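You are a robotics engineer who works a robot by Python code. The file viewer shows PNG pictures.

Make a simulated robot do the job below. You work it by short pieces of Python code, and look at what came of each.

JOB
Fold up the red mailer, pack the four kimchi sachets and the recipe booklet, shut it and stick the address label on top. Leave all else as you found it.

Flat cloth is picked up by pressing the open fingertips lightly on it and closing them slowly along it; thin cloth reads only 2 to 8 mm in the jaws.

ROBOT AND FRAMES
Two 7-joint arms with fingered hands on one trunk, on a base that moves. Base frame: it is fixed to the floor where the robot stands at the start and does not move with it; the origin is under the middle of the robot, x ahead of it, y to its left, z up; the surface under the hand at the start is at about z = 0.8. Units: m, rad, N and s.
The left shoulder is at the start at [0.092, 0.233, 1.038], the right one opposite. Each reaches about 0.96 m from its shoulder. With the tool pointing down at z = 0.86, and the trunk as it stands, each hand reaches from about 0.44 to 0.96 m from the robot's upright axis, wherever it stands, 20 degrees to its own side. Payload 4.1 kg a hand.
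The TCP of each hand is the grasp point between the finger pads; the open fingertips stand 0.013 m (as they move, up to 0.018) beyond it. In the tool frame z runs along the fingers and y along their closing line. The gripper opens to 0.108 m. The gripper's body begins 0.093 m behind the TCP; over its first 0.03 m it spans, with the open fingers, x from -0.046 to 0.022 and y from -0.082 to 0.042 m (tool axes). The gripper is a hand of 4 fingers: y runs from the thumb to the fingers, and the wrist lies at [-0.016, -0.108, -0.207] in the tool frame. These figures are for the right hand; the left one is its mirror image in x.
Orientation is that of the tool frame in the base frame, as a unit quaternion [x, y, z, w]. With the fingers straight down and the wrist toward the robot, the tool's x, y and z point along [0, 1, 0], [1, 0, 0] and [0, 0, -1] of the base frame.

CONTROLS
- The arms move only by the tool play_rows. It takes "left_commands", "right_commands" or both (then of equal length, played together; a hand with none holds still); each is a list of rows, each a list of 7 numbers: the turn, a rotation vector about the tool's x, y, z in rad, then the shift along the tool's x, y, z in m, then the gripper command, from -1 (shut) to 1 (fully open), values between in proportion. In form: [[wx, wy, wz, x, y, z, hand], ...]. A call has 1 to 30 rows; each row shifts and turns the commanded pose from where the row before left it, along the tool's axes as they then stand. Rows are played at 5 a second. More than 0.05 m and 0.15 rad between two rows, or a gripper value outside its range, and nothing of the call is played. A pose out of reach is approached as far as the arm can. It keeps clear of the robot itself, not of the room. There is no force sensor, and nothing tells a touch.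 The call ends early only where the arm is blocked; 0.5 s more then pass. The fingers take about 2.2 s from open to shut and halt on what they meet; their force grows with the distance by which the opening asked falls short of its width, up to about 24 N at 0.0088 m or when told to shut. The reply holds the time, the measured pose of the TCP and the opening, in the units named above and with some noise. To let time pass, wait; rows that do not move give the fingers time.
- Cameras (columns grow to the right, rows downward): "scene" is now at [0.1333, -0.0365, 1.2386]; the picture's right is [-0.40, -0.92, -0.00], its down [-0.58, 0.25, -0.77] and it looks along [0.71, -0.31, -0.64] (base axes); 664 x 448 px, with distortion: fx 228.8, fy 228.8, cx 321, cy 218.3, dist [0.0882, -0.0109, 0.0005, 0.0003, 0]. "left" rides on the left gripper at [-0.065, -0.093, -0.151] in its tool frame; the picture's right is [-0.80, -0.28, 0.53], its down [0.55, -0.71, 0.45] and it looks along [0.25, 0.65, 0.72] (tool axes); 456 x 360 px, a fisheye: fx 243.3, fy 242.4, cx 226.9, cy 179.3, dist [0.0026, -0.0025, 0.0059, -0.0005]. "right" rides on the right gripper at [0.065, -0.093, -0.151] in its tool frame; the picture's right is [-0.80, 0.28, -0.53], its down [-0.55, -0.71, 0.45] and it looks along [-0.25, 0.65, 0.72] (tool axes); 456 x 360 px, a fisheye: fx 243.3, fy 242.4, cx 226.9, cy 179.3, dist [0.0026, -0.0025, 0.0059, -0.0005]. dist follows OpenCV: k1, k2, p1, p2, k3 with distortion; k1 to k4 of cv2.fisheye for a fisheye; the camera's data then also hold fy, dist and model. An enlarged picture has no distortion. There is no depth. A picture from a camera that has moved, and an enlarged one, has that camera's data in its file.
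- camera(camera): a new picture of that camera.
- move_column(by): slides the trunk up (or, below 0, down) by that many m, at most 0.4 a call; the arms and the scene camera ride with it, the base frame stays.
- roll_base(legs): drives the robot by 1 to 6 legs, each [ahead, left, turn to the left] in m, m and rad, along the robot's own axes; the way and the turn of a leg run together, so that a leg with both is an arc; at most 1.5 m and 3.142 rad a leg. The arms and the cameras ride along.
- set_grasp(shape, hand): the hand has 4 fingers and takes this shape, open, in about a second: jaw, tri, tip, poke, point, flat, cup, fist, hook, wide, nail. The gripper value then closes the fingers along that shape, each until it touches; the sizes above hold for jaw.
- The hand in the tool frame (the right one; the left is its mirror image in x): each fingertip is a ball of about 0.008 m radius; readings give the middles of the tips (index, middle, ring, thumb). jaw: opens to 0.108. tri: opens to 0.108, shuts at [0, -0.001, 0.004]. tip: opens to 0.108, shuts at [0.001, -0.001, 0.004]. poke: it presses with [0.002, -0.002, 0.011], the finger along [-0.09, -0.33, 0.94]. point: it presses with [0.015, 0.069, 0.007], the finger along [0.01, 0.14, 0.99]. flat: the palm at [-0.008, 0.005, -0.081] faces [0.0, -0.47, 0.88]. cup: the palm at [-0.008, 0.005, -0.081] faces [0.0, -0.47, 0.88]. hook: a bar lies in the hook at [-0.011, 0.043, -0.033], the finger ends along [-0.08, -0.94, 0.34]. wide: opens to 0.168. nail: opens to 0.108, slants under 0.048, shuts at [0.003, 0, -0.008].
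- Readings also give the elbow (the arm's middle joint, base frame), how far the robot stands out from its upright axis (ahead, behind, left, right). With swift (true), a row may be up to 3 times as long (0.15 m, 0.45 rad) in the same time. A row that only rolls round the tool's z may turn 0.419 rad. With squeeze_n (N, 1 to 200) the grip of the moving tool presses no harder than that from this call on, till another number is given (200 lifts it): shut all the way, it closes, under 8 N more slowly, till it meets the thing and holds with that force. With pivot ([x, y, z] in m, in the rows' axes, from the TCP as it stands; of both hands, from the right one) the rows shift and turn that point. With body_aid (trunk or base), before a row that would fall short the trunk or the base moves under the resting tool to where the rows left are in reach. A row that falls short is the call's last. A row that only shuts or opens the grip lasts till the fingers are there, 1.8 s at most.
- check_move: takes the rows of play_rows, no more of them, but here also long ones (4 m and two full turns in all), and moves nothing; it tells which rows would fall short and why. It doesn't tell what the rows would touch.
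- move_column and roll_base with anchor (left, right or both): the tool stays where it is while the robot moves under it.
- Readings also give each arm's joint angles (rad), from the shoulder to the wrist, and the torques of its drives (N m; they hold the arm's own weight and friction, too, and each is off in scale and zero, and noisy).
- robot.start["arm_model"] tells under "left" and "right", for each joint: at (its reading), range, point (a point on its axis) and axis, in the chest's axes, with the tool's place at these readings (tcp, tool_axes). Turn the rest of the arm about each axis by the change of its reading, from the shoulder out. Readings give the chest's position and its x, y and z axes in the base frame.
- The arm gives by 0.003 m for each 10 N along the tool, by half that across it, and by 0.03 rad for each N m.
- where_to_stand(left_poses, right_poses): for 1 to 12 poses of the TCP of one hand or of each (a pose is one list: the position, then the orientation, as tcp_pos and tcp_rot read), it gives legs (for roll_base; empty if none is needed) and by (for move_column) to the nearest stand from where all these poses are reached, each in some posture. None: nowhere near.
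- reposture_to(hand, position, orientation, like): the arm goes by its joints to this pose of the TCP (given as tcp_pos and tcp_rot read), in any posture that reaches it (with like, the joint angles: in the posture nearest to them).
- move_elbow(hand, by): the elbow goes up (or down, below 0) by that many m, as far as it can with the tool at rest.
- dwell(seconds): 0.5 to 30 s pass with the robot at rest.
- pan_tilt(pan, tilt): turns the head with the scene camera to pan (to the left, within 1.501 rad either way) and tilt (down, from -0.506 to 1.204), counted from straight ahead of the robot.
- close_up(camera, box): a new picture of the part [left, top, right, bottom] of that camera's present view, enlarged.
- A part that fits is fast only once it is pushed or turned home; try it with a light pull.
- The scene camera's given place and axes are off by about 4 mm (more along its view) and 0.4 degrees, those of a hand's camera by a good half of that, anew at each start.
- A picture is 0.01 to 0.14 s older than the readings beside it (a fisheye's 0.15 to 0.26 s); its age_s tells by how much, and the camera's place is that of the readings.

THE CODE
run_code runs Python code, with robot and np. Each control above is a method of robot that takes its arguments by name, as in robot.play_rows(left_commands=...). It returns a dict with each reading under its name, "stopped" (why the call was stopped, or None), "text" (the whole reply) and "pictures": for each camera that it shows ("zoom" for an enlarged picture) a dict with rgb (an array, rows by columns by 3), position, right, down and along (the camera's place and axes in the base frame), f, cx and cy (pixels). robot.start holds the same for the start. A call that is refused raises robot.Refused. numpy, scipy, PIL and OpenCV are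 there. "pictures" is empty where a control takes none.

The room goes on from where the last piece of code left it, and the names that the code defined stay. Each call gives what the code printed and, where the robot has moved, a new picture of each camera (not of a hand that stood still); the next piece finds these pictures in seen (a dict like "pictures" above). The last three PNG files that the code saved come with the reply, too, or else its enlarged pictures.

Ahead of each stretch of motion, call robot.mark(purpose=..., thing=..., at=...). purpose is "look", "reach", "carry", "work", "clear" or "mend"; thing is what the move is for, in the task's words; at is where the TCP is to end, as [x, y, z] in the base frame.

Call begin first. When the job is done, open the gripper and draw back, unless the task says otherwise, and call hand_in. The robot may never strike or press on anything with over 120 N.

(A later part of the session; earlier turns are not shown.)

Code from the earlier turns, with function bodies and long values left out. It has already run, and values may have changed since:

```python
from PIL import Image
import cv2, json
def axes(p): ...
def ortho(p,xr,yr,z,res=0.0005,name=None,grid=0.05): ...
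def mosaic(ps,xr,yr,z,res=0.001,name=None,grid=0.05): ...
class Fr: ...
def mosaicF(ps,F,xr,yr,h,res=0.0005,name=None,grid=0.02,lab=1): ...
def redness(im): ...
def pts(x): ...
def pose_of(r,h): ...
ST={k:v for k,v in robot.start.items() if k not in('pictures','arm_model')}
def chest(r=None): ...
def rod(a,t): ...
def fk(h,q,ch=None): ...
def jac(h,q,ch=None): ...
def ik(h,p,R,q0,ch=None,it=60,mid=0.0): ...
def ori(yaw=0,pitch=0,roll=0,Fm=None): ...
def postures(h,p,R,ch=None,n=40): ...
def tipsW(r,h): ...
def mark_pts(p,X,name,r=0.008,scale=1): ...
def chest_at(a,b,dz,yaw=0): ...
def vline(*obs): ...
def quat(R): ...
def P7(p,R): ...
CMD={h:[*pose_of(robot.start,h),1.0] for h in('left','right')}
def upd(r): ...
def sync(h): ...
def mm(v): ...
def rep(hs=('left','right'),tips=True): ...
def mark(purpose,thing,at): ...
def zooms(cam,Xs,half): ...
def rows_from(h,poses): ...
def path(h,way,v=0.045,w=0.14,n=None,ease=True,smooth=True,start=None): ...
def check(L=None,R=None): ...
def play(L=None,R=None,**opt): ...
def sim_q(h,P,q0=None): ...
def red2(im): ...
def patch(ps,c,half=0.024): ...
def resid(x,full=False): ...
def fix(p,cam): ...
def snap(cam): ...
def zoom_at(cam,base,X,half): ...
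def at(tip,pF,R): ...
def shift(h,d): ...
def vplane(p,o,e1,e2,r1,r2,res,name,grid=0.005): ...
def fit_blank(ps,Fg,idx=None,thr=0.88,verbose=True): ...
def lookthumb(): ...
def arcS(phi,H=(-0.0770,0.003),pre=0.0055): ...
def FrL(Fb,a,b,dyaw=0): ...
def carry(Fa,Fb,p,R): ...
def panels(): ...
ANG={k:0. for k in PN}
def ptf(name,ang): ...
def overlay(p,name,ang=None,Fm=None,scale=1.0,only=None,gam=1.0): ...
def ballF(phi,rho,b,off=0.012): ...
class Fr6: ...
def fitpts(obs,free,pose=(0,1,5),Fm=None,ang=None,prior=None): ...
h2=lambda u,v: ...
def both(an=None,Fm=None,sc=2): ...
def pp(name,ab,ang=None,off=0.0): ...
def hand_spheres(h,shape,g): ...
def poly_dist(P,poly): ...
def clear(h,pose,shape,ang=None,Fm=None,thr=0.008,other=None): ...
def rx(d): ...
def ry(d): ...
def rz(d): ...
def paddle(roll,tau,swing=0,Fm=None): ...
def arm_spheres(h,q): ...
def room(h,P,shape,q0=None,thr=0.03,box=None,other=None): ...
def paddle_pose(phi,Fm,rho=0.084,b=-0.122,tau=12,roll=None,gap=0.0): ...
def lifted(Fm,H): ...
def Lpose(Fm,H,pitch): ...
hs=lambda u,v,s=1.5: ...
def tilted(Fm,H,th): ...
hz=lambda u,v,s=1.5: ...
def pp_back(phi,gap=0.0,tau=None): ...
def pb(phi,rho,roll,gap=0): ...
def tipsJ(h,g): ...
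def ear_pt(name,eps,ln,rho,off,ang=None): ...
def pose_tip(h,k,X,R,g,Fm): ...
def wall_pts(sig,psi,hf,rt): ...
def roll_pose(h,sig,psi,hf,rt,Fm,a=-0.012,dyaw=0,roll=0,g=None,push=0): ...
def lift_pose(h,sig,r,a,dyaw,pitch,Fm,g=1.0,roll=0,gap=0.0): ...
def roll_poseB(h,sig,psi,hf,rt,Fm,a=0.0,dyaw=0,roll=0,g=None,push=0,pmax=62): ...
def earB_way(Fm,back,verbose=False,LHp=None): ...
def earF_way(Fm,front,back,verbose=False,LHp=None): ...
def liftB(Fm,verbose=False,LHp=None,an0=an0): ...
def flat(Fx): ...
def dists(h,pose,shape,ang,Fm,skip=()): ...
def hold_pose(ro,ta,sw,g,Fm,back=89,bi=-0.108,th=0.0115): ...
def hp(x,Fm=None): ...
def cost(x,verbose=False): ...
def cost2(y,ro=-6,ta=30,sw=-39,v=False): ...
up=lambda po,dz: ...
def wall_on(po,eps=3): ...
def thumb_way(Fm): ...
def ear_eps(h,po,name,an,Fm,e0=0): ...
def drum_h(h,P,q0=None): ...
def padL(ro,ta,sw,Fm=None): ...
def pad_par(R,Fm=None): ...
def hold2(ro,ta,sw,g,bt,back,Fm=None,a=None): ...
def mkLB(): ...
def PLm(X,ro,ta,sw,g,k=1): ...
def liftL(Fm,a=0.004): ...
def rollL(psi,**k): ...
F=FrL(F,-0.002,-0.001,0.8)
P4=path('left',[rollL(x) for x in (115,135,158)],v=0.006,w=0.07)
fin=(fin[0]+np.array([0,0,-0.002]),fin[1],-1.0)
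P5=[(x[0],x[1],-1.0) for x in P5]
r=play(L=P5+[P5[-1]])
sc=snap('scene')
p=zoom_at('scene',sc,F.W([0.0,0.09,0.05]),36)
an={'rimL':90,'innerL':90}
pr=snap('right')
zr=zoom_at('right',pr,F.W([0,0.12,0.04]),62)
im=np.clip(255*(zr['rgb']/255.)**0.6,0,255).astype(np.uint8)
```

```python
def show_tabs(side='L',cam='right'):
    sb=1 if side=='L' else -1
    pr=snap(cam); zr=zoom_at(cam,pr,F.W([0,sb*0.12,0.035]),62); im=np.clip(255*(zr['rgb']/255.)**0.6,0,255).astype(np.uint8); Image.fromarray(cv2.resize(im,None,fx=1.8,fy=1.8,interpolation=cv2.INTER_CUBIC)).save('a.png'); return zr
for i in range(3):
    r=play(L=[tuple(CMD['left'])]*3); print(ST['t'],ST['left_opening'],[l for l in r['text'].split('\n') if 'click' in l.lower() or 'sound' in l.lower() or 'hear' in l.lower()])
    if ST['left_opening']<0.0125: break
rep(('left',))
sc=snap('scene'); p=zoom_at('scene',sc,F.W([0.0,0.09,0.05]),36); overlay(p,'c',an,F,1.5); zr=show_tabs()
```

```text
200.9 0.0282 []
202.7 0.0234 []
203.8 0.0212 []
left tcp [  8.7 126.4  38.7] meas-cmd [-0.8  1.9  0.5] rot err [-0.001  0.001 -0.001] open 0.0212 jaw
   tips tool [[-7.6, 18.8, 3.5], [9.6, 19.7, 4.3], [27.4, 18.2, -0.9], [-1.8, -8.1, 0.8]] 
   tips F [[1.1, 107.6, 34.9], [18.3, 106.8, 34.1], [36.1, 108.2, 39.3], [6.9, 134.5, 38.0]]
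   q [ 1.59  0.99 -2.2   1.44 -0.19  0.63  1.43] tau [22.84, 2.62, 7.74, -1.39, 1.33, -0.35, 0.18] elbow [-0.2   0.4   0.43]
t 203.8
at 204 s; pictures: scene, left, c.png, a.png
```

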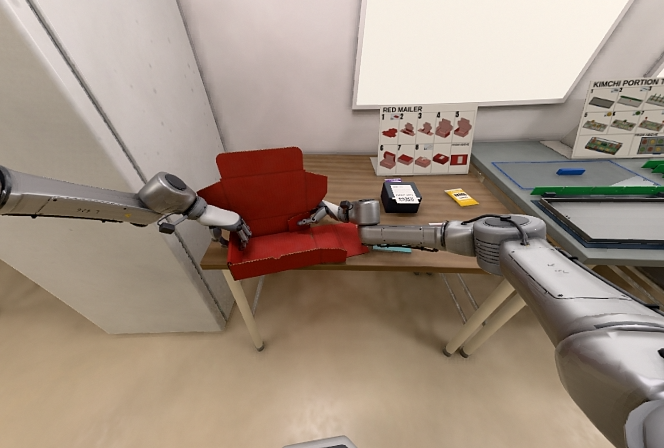

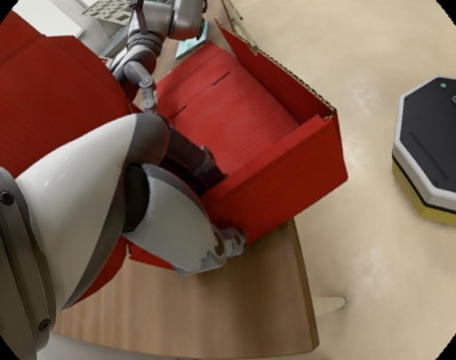

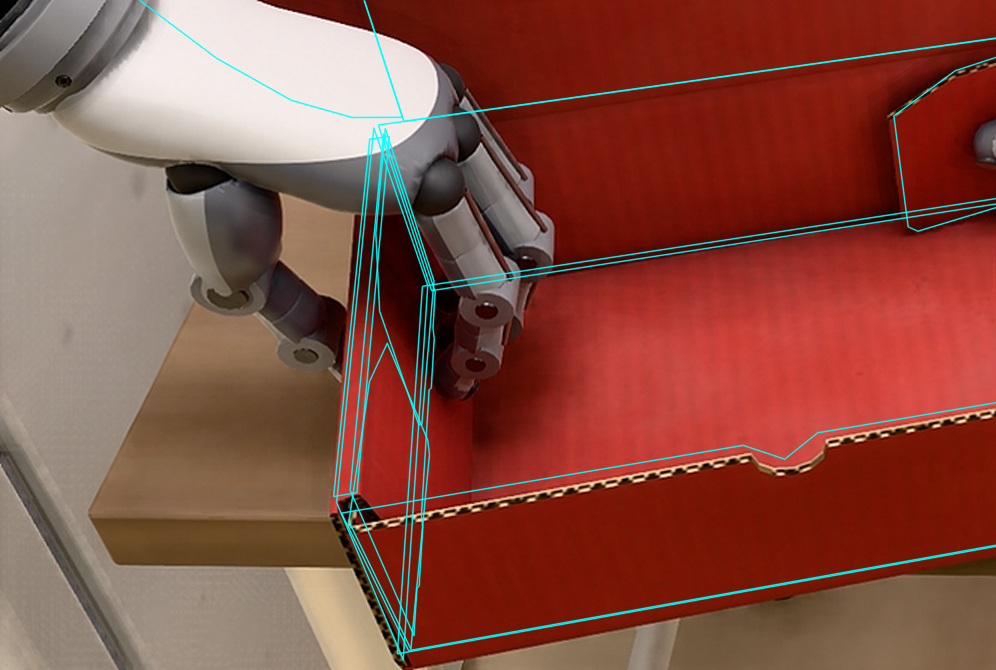

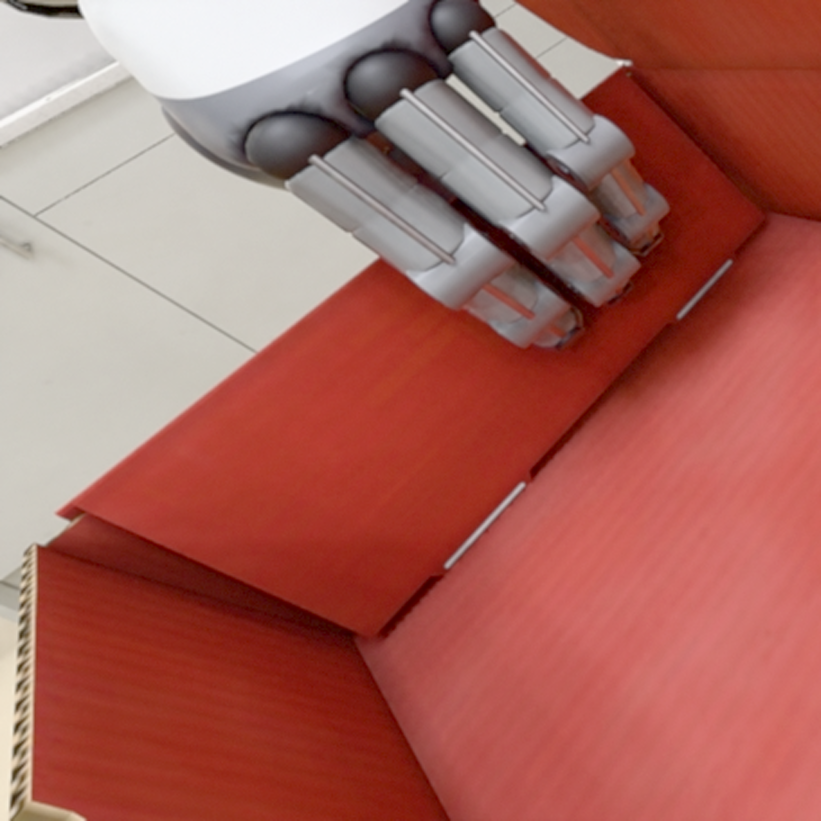

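```python
def big(z,name,gam=0.6,s=1.5):
    im=np.clip(255*(z['rgb']/255.)**gam,0,255).astype(np.uint8); Image.fromarray(cv2.resize(im,None,fx=s,fy=s,interpolation=cv2.INTER_CUBIC)).save(name+'.png')
pl=snap('left'); pr=snap('right')
z1=zoom_at('scene',sc,F.W([-0.08,0.122,0.07]),10); z2=zoom_at('left',pl,F.W([-0.08,0.125,0.075]),28); z3=zoom_at('right',pr,F.W([-0.05,0.115,0.03]),32)
big(z1,'a'); big(z2,'b'); big(z3,'c')
print(r['text'])
```

```text
t: 203.8
left_tcp_pos: [0.4415, 0.1635, 0.8392]
left_tcp_rot: [0.999, 0.053, 0.0, -0.009]
left_opening: 0.0212
left_shape: jaw
left_fingertips: [[-0.0076, 0.0188, 0.0035], [0.0096, 0.0197, 0.0043], [0.0274, 0.0182, -0.0009], [-0.0018, -0.0081, 0.0008]]
left_joint angles: [1.592, 0.99, -2.196, 1.442, -0.188, 0.627, 1.428]
left_joint torques: [22.84, 2.62, 7.74, -1.39, 1.33, -0.35, 0.18]
left_elbow: [0.202, 0.41, 1.2353]
right_tcp_pos: [0.5273, -0.0421, 0.8429]
right_tcp_rot: [0.502, 0.703, 0.338, -0.374]
right_opening: 0.0094
right_shape: jaw
right_fingertips: [[0.0085, 0.0143, 0.0049], [-0.0105, 0.0126, 0.0026], [-0.0277, 0.0086, -0.0012], [0.0015, -0.0051, 0.0009]]
right_joint angles: [1.038, 0.707, -1.48, 1.271, 0.244, 0.29, 2.145]
right_joint torques: [16.09, 5.37, 2.92, 3.19, -1.05, -0.64, -0.62]
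right_elbow: [0.2054, -0.4445, 1.0316]
left joints allow a turn about the tool's z of: [6.283, -3.84]
trunk travel left (down, up): [-0.664, 0.276]
robot x, y, heading: [-0.1969, -0.0428, 0.009]
stands out: [0.794, 0.289, 0.533, 0.485]
chest position: [-0.1974, -0.0401, 1.1583]
chest axes: [[1.0, 0.0043, -0.0031], [-0.0043, 1.0, -0.0005], [0.0031, 0.0005, 1.0]]
head pan, tilt: [-0.122, 0.719]
at 204 s; pictures: a.png, b.png, c.png
```

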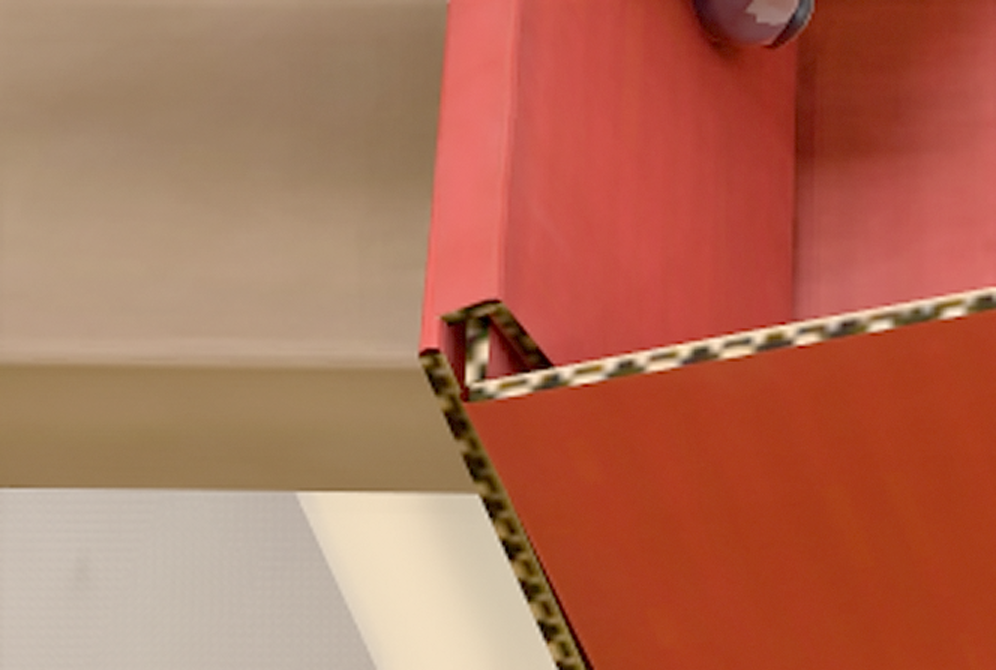

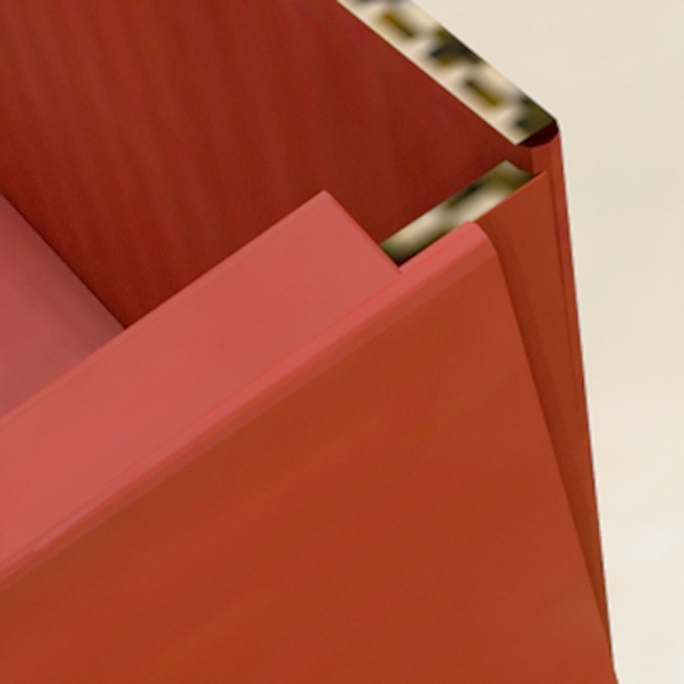

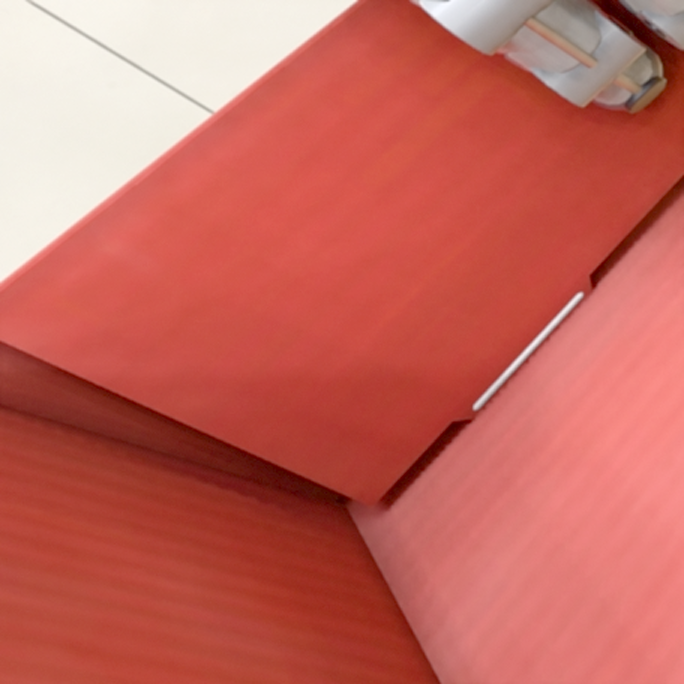

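```python
for i in range(2):
    r=upd(robot.dwell(seconds=2.0)); print(ST['t'],ST['left_opening'],mm(ST['left_fingertips'])[:,1],[l for l in r['text'].split('\n') if 'click' in l.lower()])
    if ST['left_opening']<0.0125 or (i==0 and ST['left_opening']>0.020): break
rep(('left',))
sc=snap('scene'); p=zoom_at('scene',sc,F.W([0.0,0.09,0.05]),36); overlay(p,'c',an,F,1.5); zr=show_tabs()
```

```text
206.1 0.0203 [17.6 20.  18.2 -8.1] []
left tcp [  9.  125.5  37.1] meas-cmd [-0.5  1.  -1.1] rot err [-0.001  0.001 -0.001] open 0.0203 jaw
   tips tool [[-7.9, 17.6, 2.2], [8.8, 20.0, 3.3], [27.4, 18.2, -0.9], [-1.8, -8.1, 0.8]] 
   tips F [[1.1, 108.0, 34.6], [17.8, 105.6, 33.4], [36.4, 107.3, 37.7], [7.2, 133.6, 36.4]]
   q [ 1.59  0.99 -2.2   1.44 -0.19  0.63  1.43] tau [23.75, 2.57, 8.05, -1.12, 1.32, -0.37, 0.08] elbow [-0.2   0.4   0.43]
t 206.1
at 206 s; pictures: scene, c.png, a.png
```

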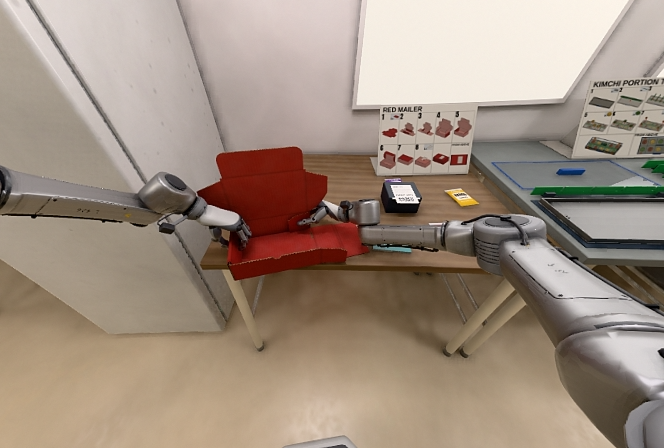

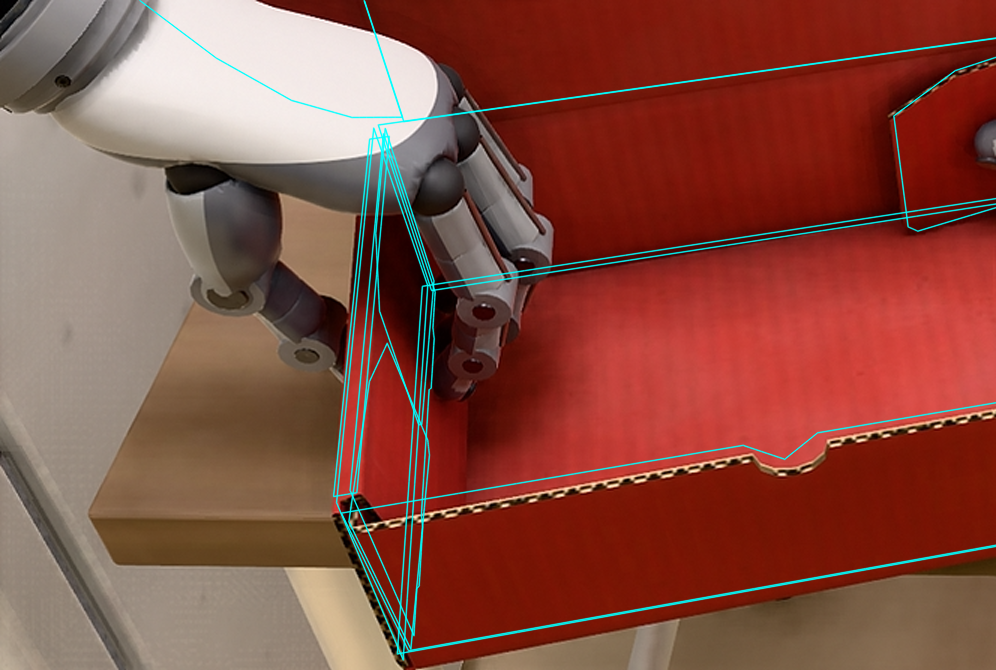

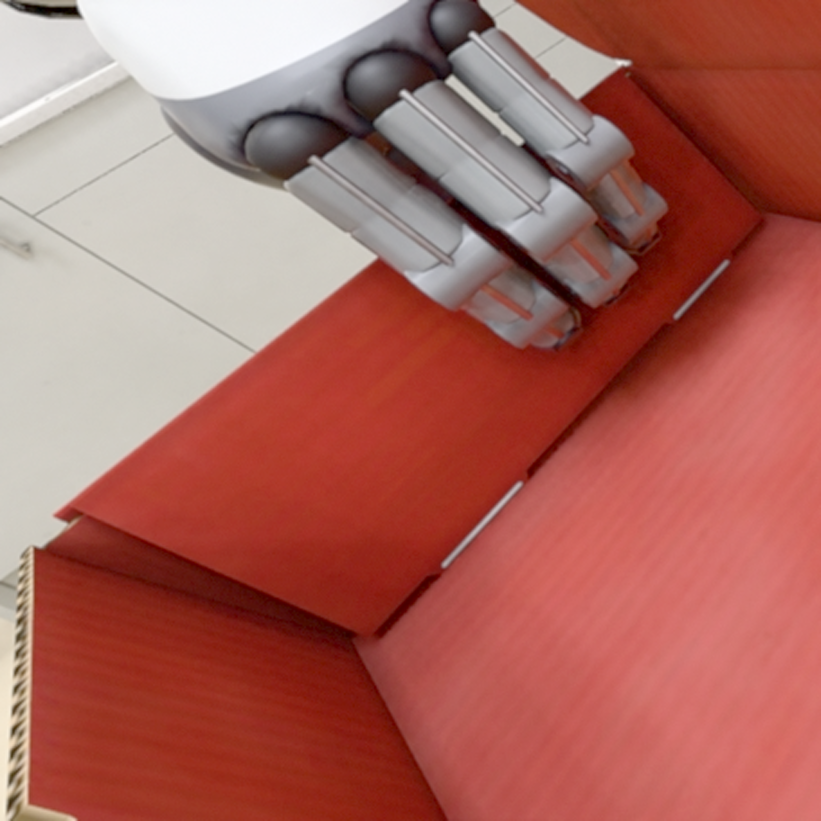

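```python
c0=F.L(CMD['left'][0]); print(mm(c0))
def tiltL(pt,db=0,dh=0): 
    R=ori(-90,pt,0,F); return (F.W(np.array([c0[0],c0[1]+db,c0[2]-0.003+dh]))-R@np.array([0,0,0.003]),R,-1.0)
P=path('left',[tiltL(16,0.002,0.0)],n=6,ease=False)
print(clear('left',P[-1],'jaw',{'rimL':82,'innerL':92},F,0.003))
r=play(L=P+[P[-1]]*2); rep(('left',)); print([l for l in r['text'].split('\n') if 'click' in l.lower()])
sc=snap('scene'); p=zoom_at('scene',sc,F.W([0.0,0.09,0.05]),36); overlay(p,'c',an,F,1.5); zr=show_tabs()
```

```text
[  9.5 124.5  38.2]
['indextip-earFL -1', 'ringtip-earBL -4', 'thumbtip-sideL -4', 'indextip-innerL -8']
left tcp [  9.5 129.5  38.5] meas-cmd [0.  2.2 0.4] rot err [0.006 0.001 0.004] open 0.0160 jaw
   tips tool [[-8.6, 15.8, 2.8], [10.2, 16.2, 2.9], [27.5, 17.3, -0.4], [-1.4, -3.6, 0.0]] 
   tips F [[0.8, 113.6, 40.1], [19.6, 113.1, 40.1], [36.9, 112.8, 43.6], [8.1, 133.0, 37.5]]
   q [ 1.37  1.08 -1.98  1.42  0.02  0.74  1.14] tau [23.5, 3.9, 9.78, -0.65, 1.37, 0.26, 0.23] elbow [-0.23  0.44  0.38]
t 208.2
[]
at 208 s; pictures: scene, left, c.png, a.png
```

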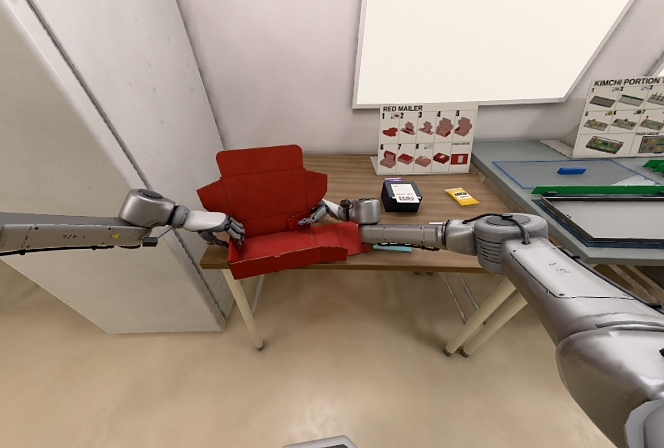

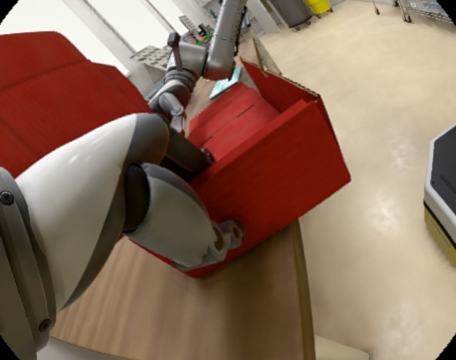

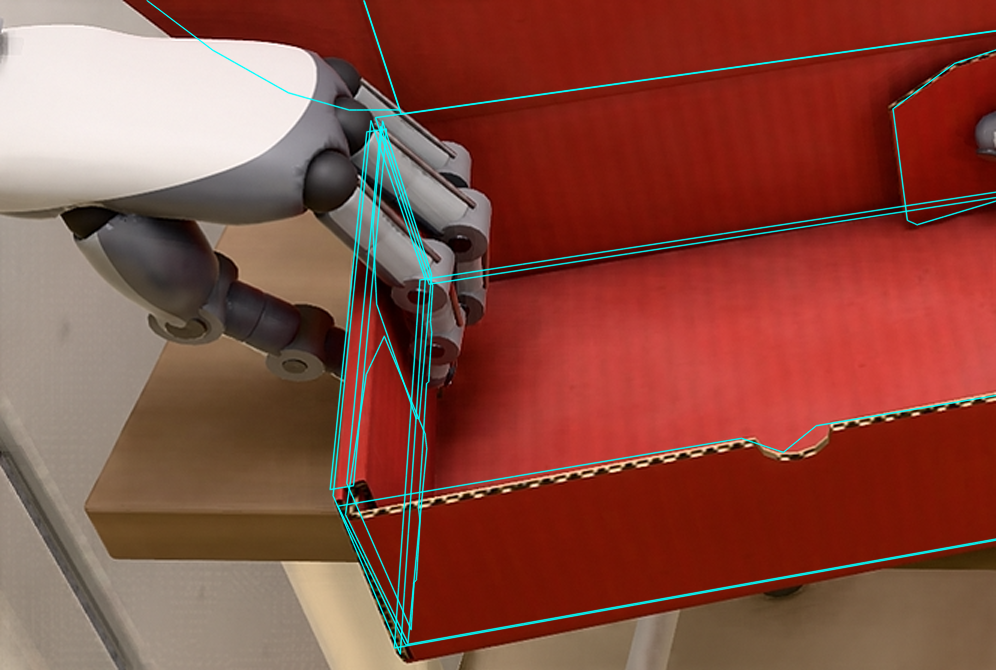

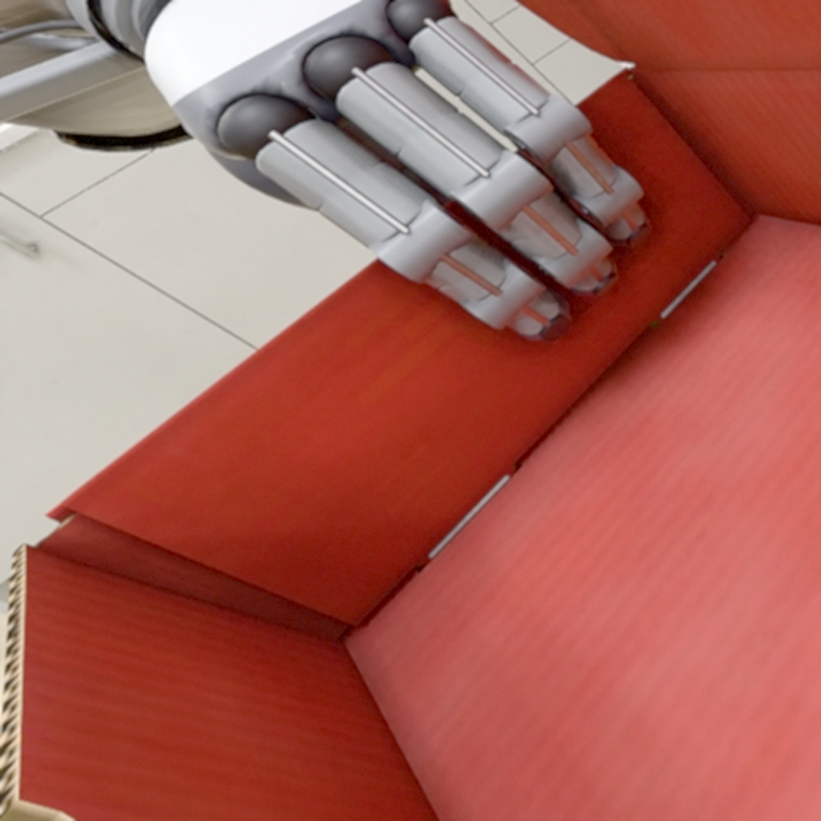

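```python
pl=snap('left'); pr=snap('right')
z1=zoom_at('scene',sc,F.W([-0.08,0.122,0.07]),10); z2=zoom_at('right',pr,F.W([0.043,0.122,0.003]),18); z3=zoom_at('right',pr,F.W([-0.05,0.122,0.005]),22)
big(z1,'a'); big(z2,'b'); big(z3,'c')
```

```text
at 208 s; pictures: a.png, b.png, c.png
```

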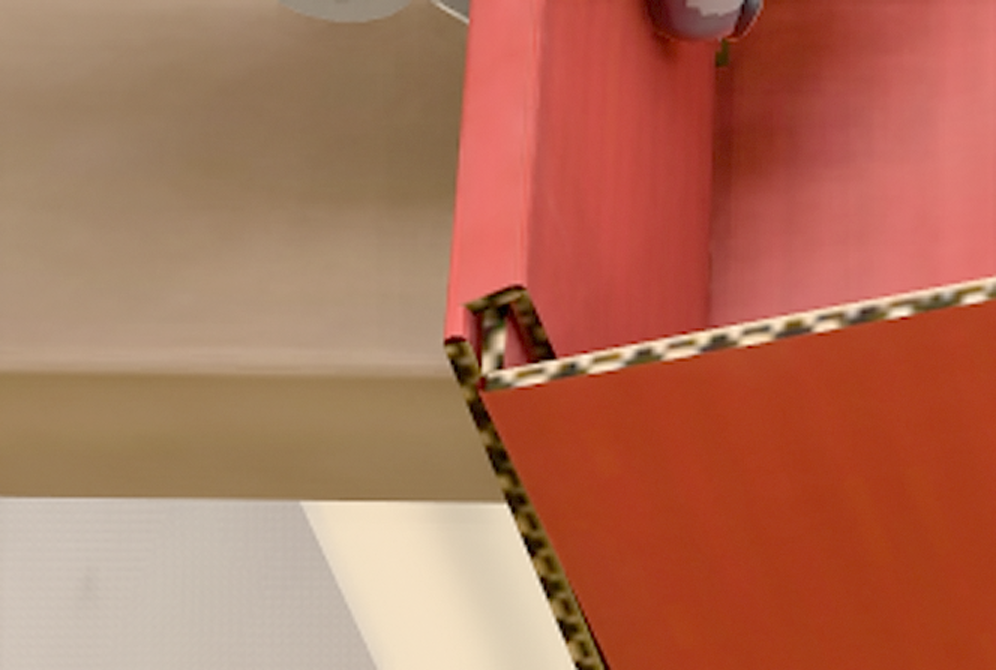

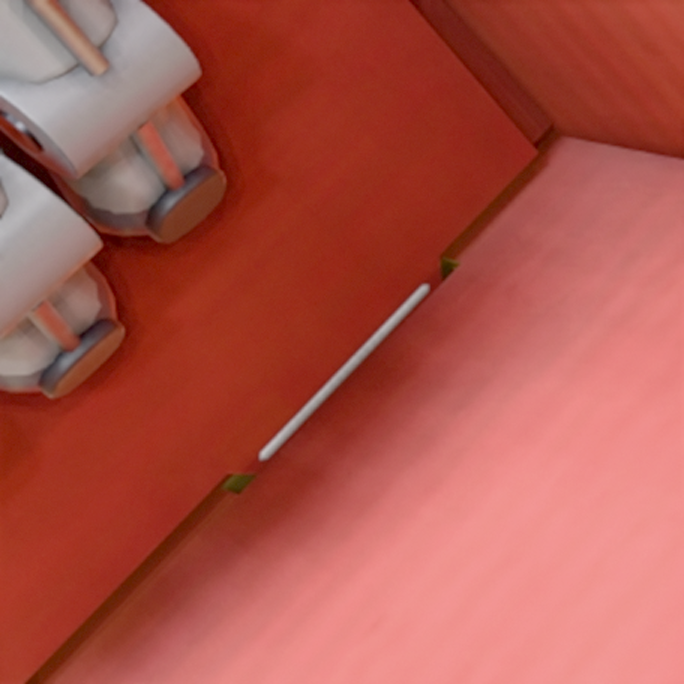

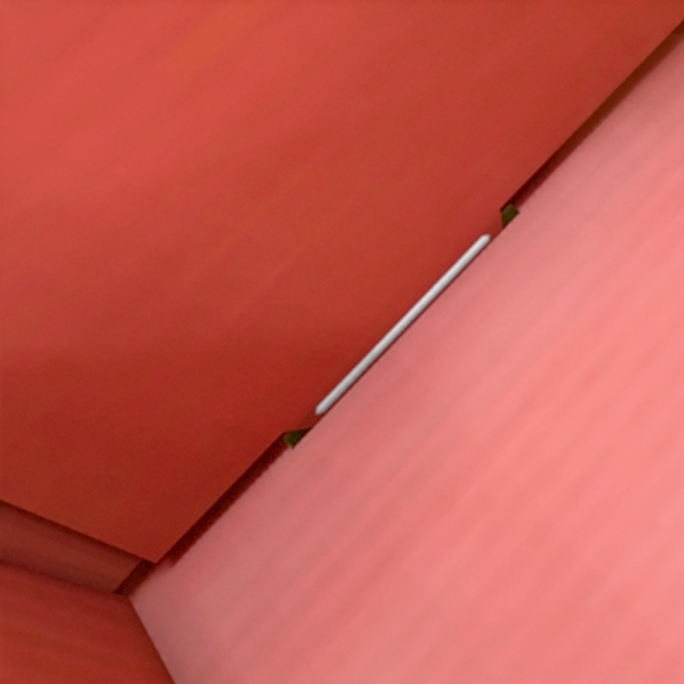

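```python
P=path('left',[tiltL(12,0.004,-0.004),tiltL(0,0.004,-0.009)],n=6,ease=False)
mark('work','red mailer: press the left tabs into their slots',P[-1][0])
r=play(L=P+[P[-1]]); rep(); print([l for l in r['text'].split('\n') if 'click' in l.lower()])
sc=snap('scene'); pl=snap('left'); pr=snap('right')
z1=zoom_at('scene',sc,F.W([-0.08,0.122,0.07]),10); z2=zoom_at('right',pr,F.W([0.043,0.122,0.003]),18); z3=zoom_at('right',pr,F.W([-0.05,0.122,0.005]),22)
big(z1,'a'); big(z2,'b'); big(z3,'c')
```

```text
left tcp [  9.6 128.2  36.4] meas-cmd [ 0.1 -0.3  7.2] rot err [-0.004 -0.     0.007] open 0.0168 jaw
   tips tool [[-8.2, 15.2, 3.4], [9.9, 15.0, 2.6], [27.1, 15.2, -0.7], [-1.4, -5.2, -0.5]] 
   tips F [[1.3, 113.0, 33.1], [19.4, 113.1, 33.9], [36.6, 112.8, 37.2], [8.2, 133.4, 36.9]]
   q [ 1.58  1.   -2.2   1.44 -0.14  0.64  1.38] tau [15.96, 1.55, 3.92, -2.19, 0.12, -1.45, -0.1] elbow [-0.21  0.4   0.43]
right tcp [ 73.4 -87.6  41.9] meas-cmd [ 2.3 -4.4 10.7] rot err [-0.005  0.008 -0.012] open 0.0094 jaw
   tips tool [[8.5, 14.3, 4.9], [-10.5, 12.6, 2.6], [-27.7, 8.6, -1.2], [1.5, -5.1, 0.9]] 
   tips F [[85.5, -77.0, 48.3], [87.3, -88.3, 32.8], [86.6, -100.4, 19.5], [68.1, -86.9, 42.2]]
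   q [ 1.04  0.71 -1.48  1.27  0.25  0.29  2.15] tau [16.99, 4.11, 3.25, 3.9, -1.08, -0.15, -0.54] elbow [-0.29 -0.46  0.23]
t 210.1
[]
at 210 s; pictures: scene, left, a.png, b.png, c.png
```

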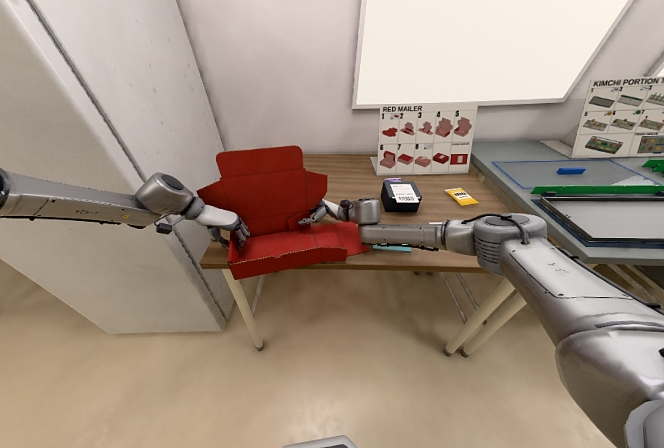

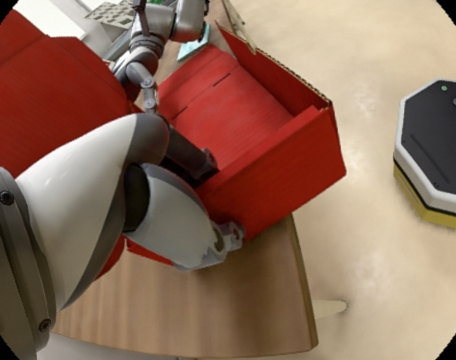

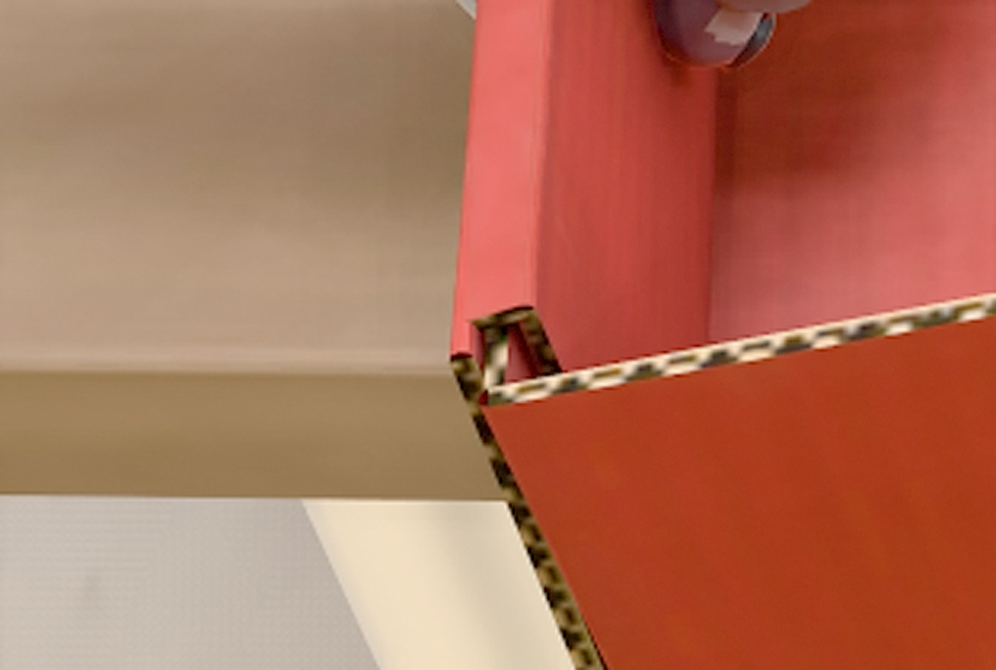

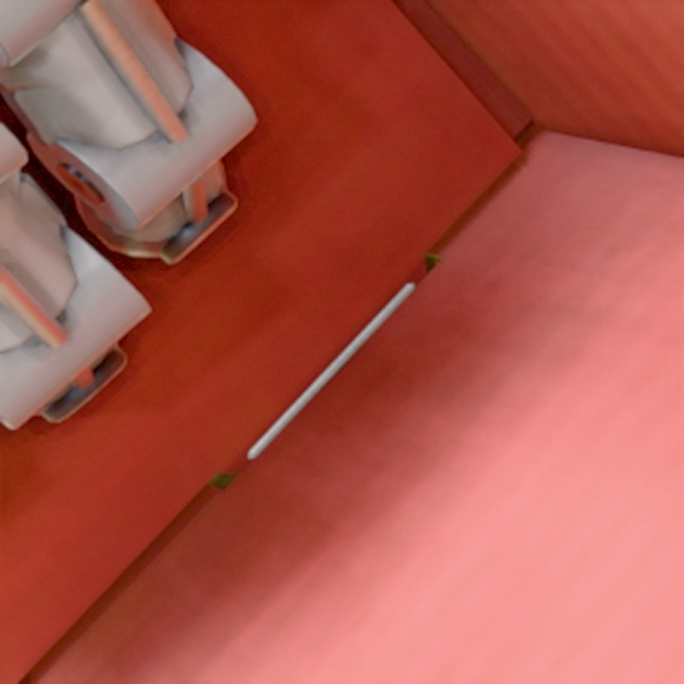

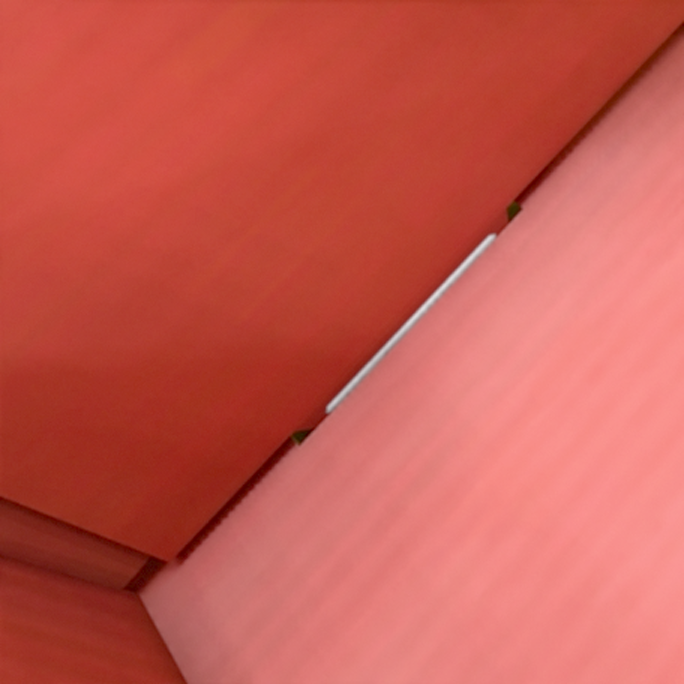

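```python
z1=zoom_at('right',pr,F.W([-0.058,0.121,0.003]),7); z2=zoom_at('right',pr,F.W([0.029,0.121,0.003]),7)
print(z1['rgb'].shape,z1['f'],np.linalg.norm(z1['position']-F.W([-0.058,0.121,0.003])),mm(F.L(z1['position'])))
def gm(z,g=0.55,s=1.2): return cv2.resize(np.clip(255*(z['rgb']/255.)**g,0,255).astype(np.uint8),None,fx=s,fy=s,interpolation=cv2.INTER_CUBIC)
Image.fromarray(np.hstack([gm(z1),gm(z2)])).save('a.png')
z3=zoom_at('scene',sc,F.W([-0.043,-0.29,0.003]),8); big(z3,'b',0.8)
z4=zoom_at('right',pr,F.W([0.043,-0.122,0.003]),30); big(z4,'c',0.7)
```

```text
(456, 456, 3) 1701.1 0.3651357941263822 [ -14.8 -203.4  164.9]
at 210 s; pictures: a.png, b.png, c.png
```

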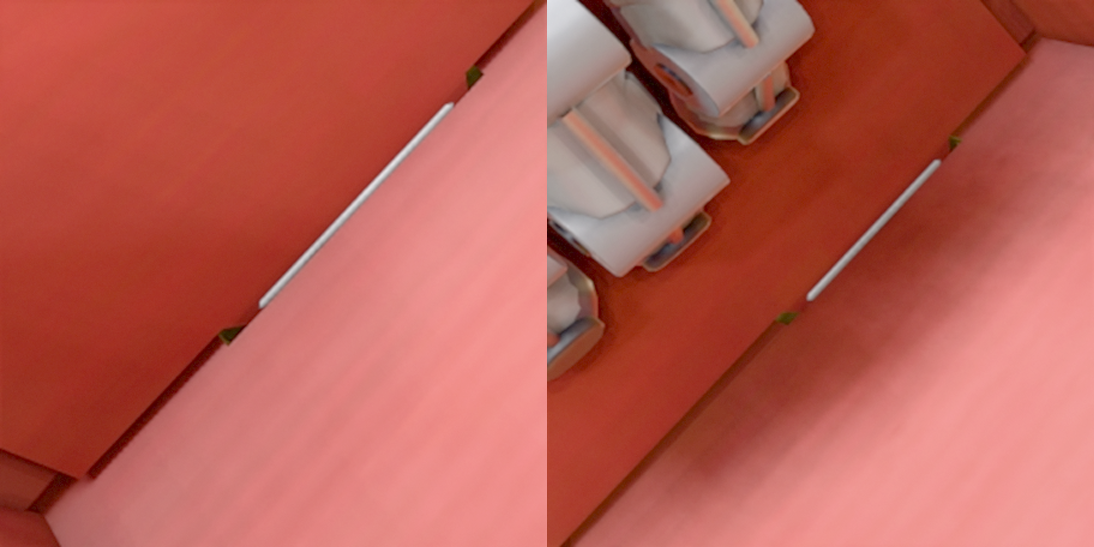

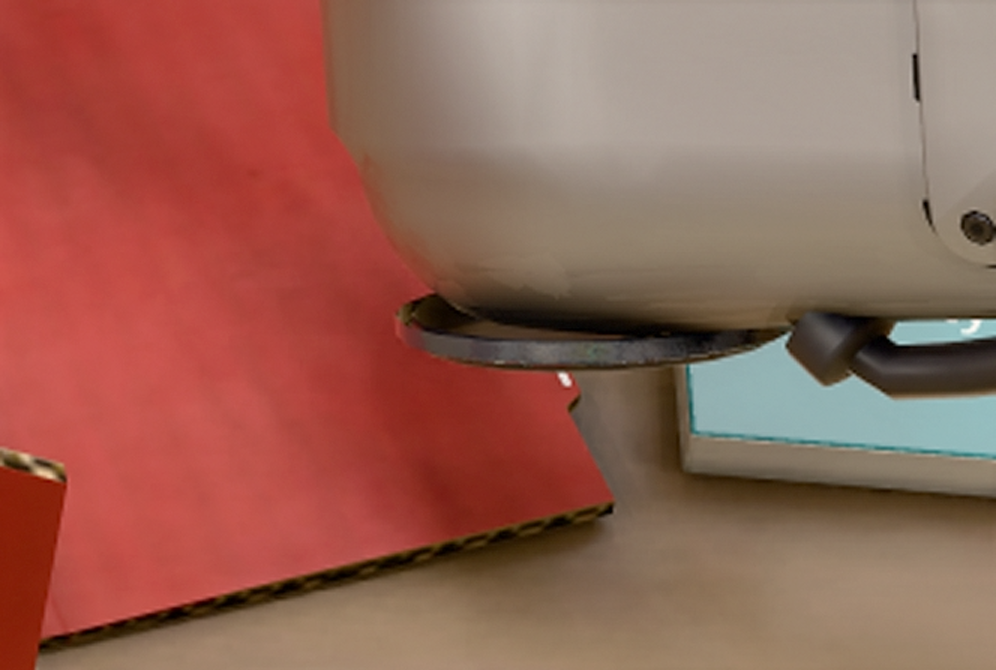

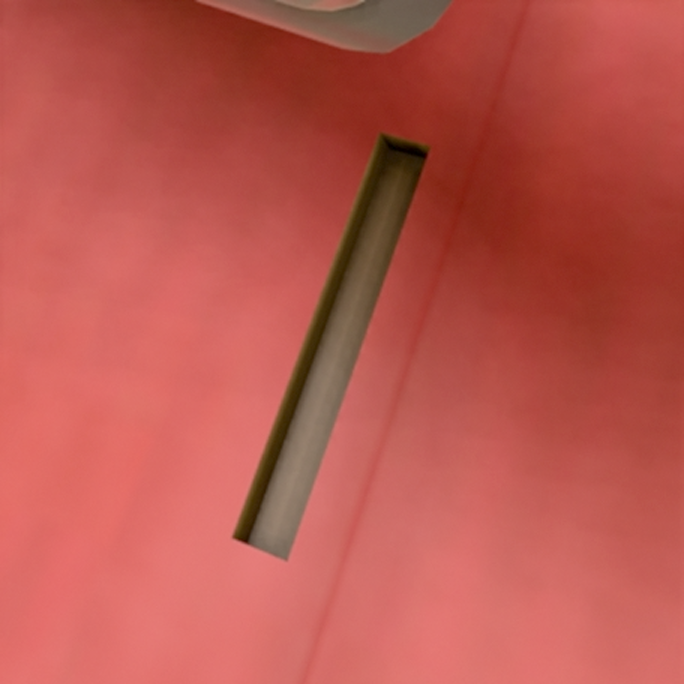

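```python
P=path('left',[tiltL(-12,0.004,-0.014)],n=4,ease=False)
print(clear('left',(P[-1][0]+[0,0,0.012],P[-1][1],-0.8),'jaw',{'rimL':90,'innerL':90},F,0.004)); room('left',[(P[-1][0]+[0,0,0.012],P[-1][1],-0.8)],'jaw',None,0.03,box={'rimL':90,'innerL':90}); check(L=P)
r=play(L=P); rep(('left',))
sc=snap('scene'); pl=snap('left'); pr=snap('right')
z1=zoom_at('scene',sc,F.W([-0.08,0.122,0.07]),10); z2=zoom_at('right',pr,F.W([0.043,0.122,0.003]),18); z3=zoom_at('right',pr,F.W([-0.05,0.122,0.005]),22)
big(z1,'a'); big(z2,'b'); big(z3,'c')
```

```text
['indextip-earFL -0', 'midtip-earBL 0', 'thumb-sideL 1', 'thumb-rimL 1', 'indextip-innerL -3']
left rows 1 ik err 0.0000 q [ 1.74  0.87 -2.38  1.42 -0.23  0.61  1.57] {}
check: every row is in reach
left fingertips at the last pose, as now bent (base frame): [[0.436, 0.151, 0.819], [0.453, 0.153, 0.819], [0.471, 0.154, 0.823], [0.44, 0.171, 0.826]]
left tcp [  9.6 127.3  32.3] meas-cmd [ 0.1 -0.6  8.1] rot err [-0.009  0.002 -0.004] open 0.0153 jaw
   tips tool [[-7.8, 13.7, 2.4], [9.3, 13.5, 2.1], [28.0, 13.5, -0.7], [-1.7, -6.8, 0.7]] 
   tips F [[1.8, 114.3, 27.2], [18.9, 114.5, 27.6], [37.6, 114.0, 30.4], [7.8, 134.1, 33.0]]
   q [ 1.7   0.9  -2.31  1.41 -0.32  0.62  1.62] tau [13.67, 0.29, 1.18, -0.72, -0.55, -0.82, -0.08] elbow [-0.19  0.36  0.46]
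t 211.4
at 211 s; pictures: scene, left, a.png, b.png, c.png
```

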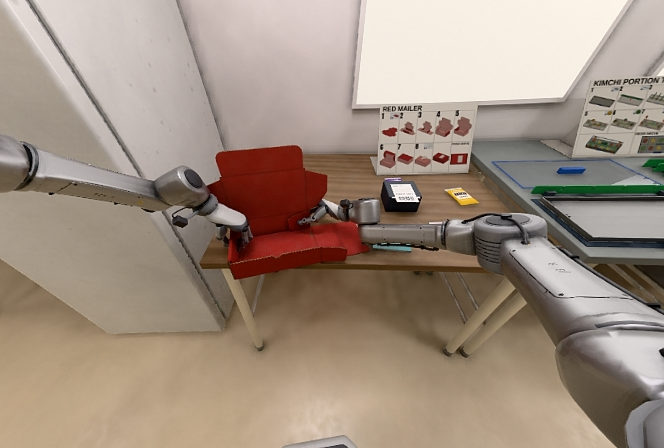

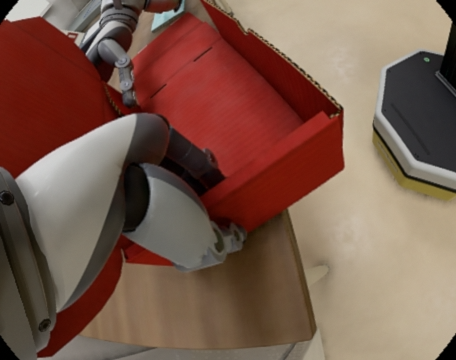

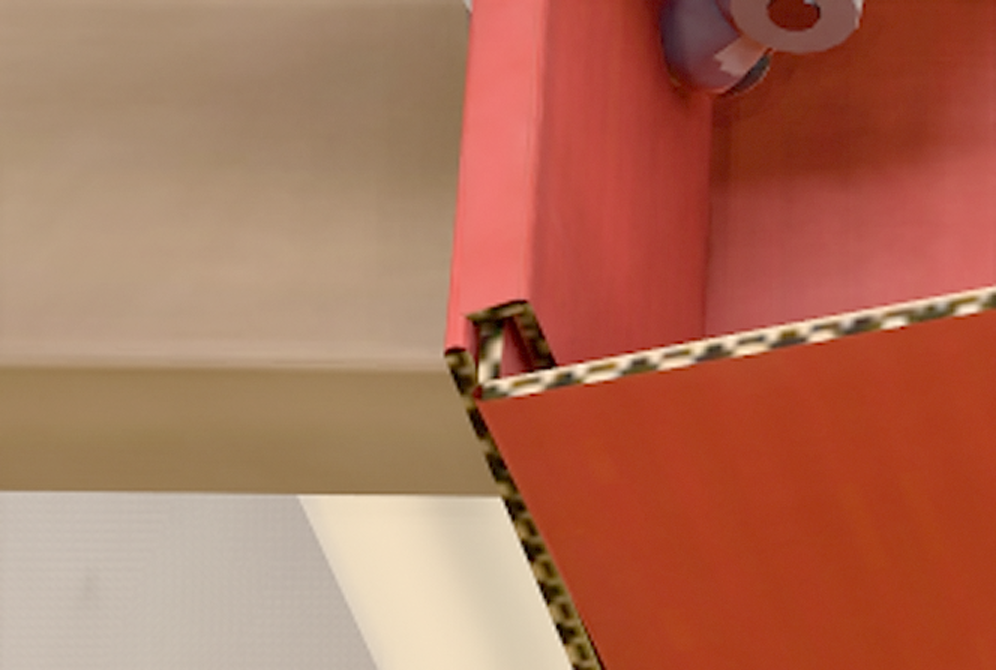

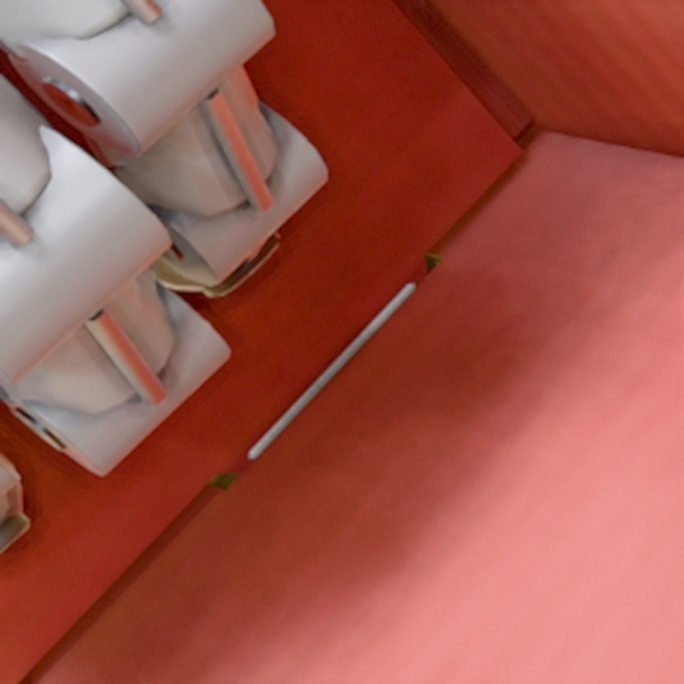

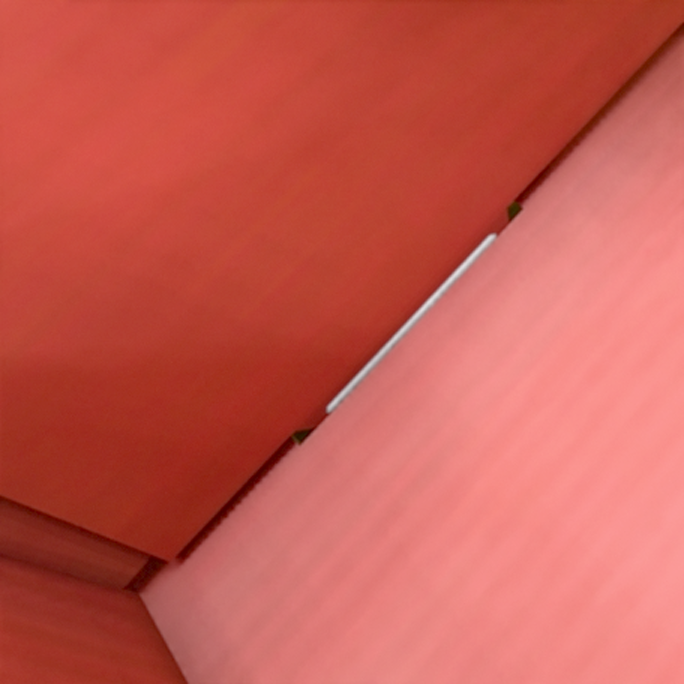

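```python
ANG['rimL']=90; ANG['innerL']=90
ps=snap('scene'); pl=snap('left'); pr=snap('right')
overlay(ps,'a',None,F,2); overlay(pl,'b',None,F,2); overlay(pr,'c',None,F,2)
rep()
for n in ['OUT','ARC','FIN','REL']:
    try:
        print(n)
        for po in globals()[n]:
            print('  ',mm(F.L(po[0])),pad_par(MXm@po[1]@MXm) if False else '',round(po[2],2))
    except Exception as e: print(n,e)
```

```text
left tcp [  9.6 127.3  32.3] meas-cmd [ 0.1 -0.6  8.1] rot err [-0.009  0.002 -0.004] open 0.0153 jaw
   tips tool [[-7.8, 13.7, 2.4], [9.3, 13.5, 2.1], [28.0, 13.5, -0.7], [-1.7, -6.8, 0.7]] 
   tips F [[1.8, 114.3, 27.2], [18.9, 114.5, 27.6], [37.6, 114.0, 30.4], [7.8, 134.1, 33.0]]
   q [ 1.7   0.9  -2.31  1.41 -0.32  0.62  1.62] tau [13.67, 0.29, 1.18, -0.72, -0.55, -0.82, -0.08] elbow [-0.19  0.36  0.46]
right tcp [ 73.3 -87.6  41.9] meas-cmd [ 2.2 -4.3 10.7] rot err [-0.005  0.008 -0.012] open 0.0095 jaw
   tips tool [[8.5, 14.3, 4.9], [-10.5, 12.6, 2.6], [-27.7, 8.6, -1.2], [1.5, -5.1, 0.9]] 
   tips F [[85.4, -77.0, 48.3], [87.2, -88.3, 32.8], [86.5, -100.4, 19.5], [68.0, -86.9, 42.2]]
   q [ 1.04  0.71 -1.48  1.27  0.25  0.29  2.15] tau [16.41, 4.55, 3.25, 3.91, -1.06, 0.02, -0.53] elbow [-0.29 -0.46  0.23]
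t 211.4
OUT
   [ -4.1 119.5  51.7]  0.1
   [-24.6 192.7  53.1]  0.1
   [-56.1 230.3  51.8]  0.1
   [-175.6  226.8   42.5]  0.35
   [-192.4  170.7   39.5]  0.5
ARC
   [-158.6  169.5   40.3]  0.55
   [-121.4  162.8   42.3]  0.55
   [-94.6 141.7  44.3]  0.55
   [-82.8 112.9  45.7]  0.55
   [-82.   91.3  47.5]  0.45
   [-82.   78.3  49.7]  0.2
FIN
   [ -51.5  330.6 -440.2]  0.85
FIN type numpy.ndarray doesn't define __round__ method
REL
   [-70.6  79.2  47. ]  -0.45
   [-63.4  95.2  48.2]  -0.15
   [-64.1 122.6  48.6]  -0.1
   [-66.5 163.6  50.4]  0.0
at 211 s; pictures: a.png, b.png, c.png
```

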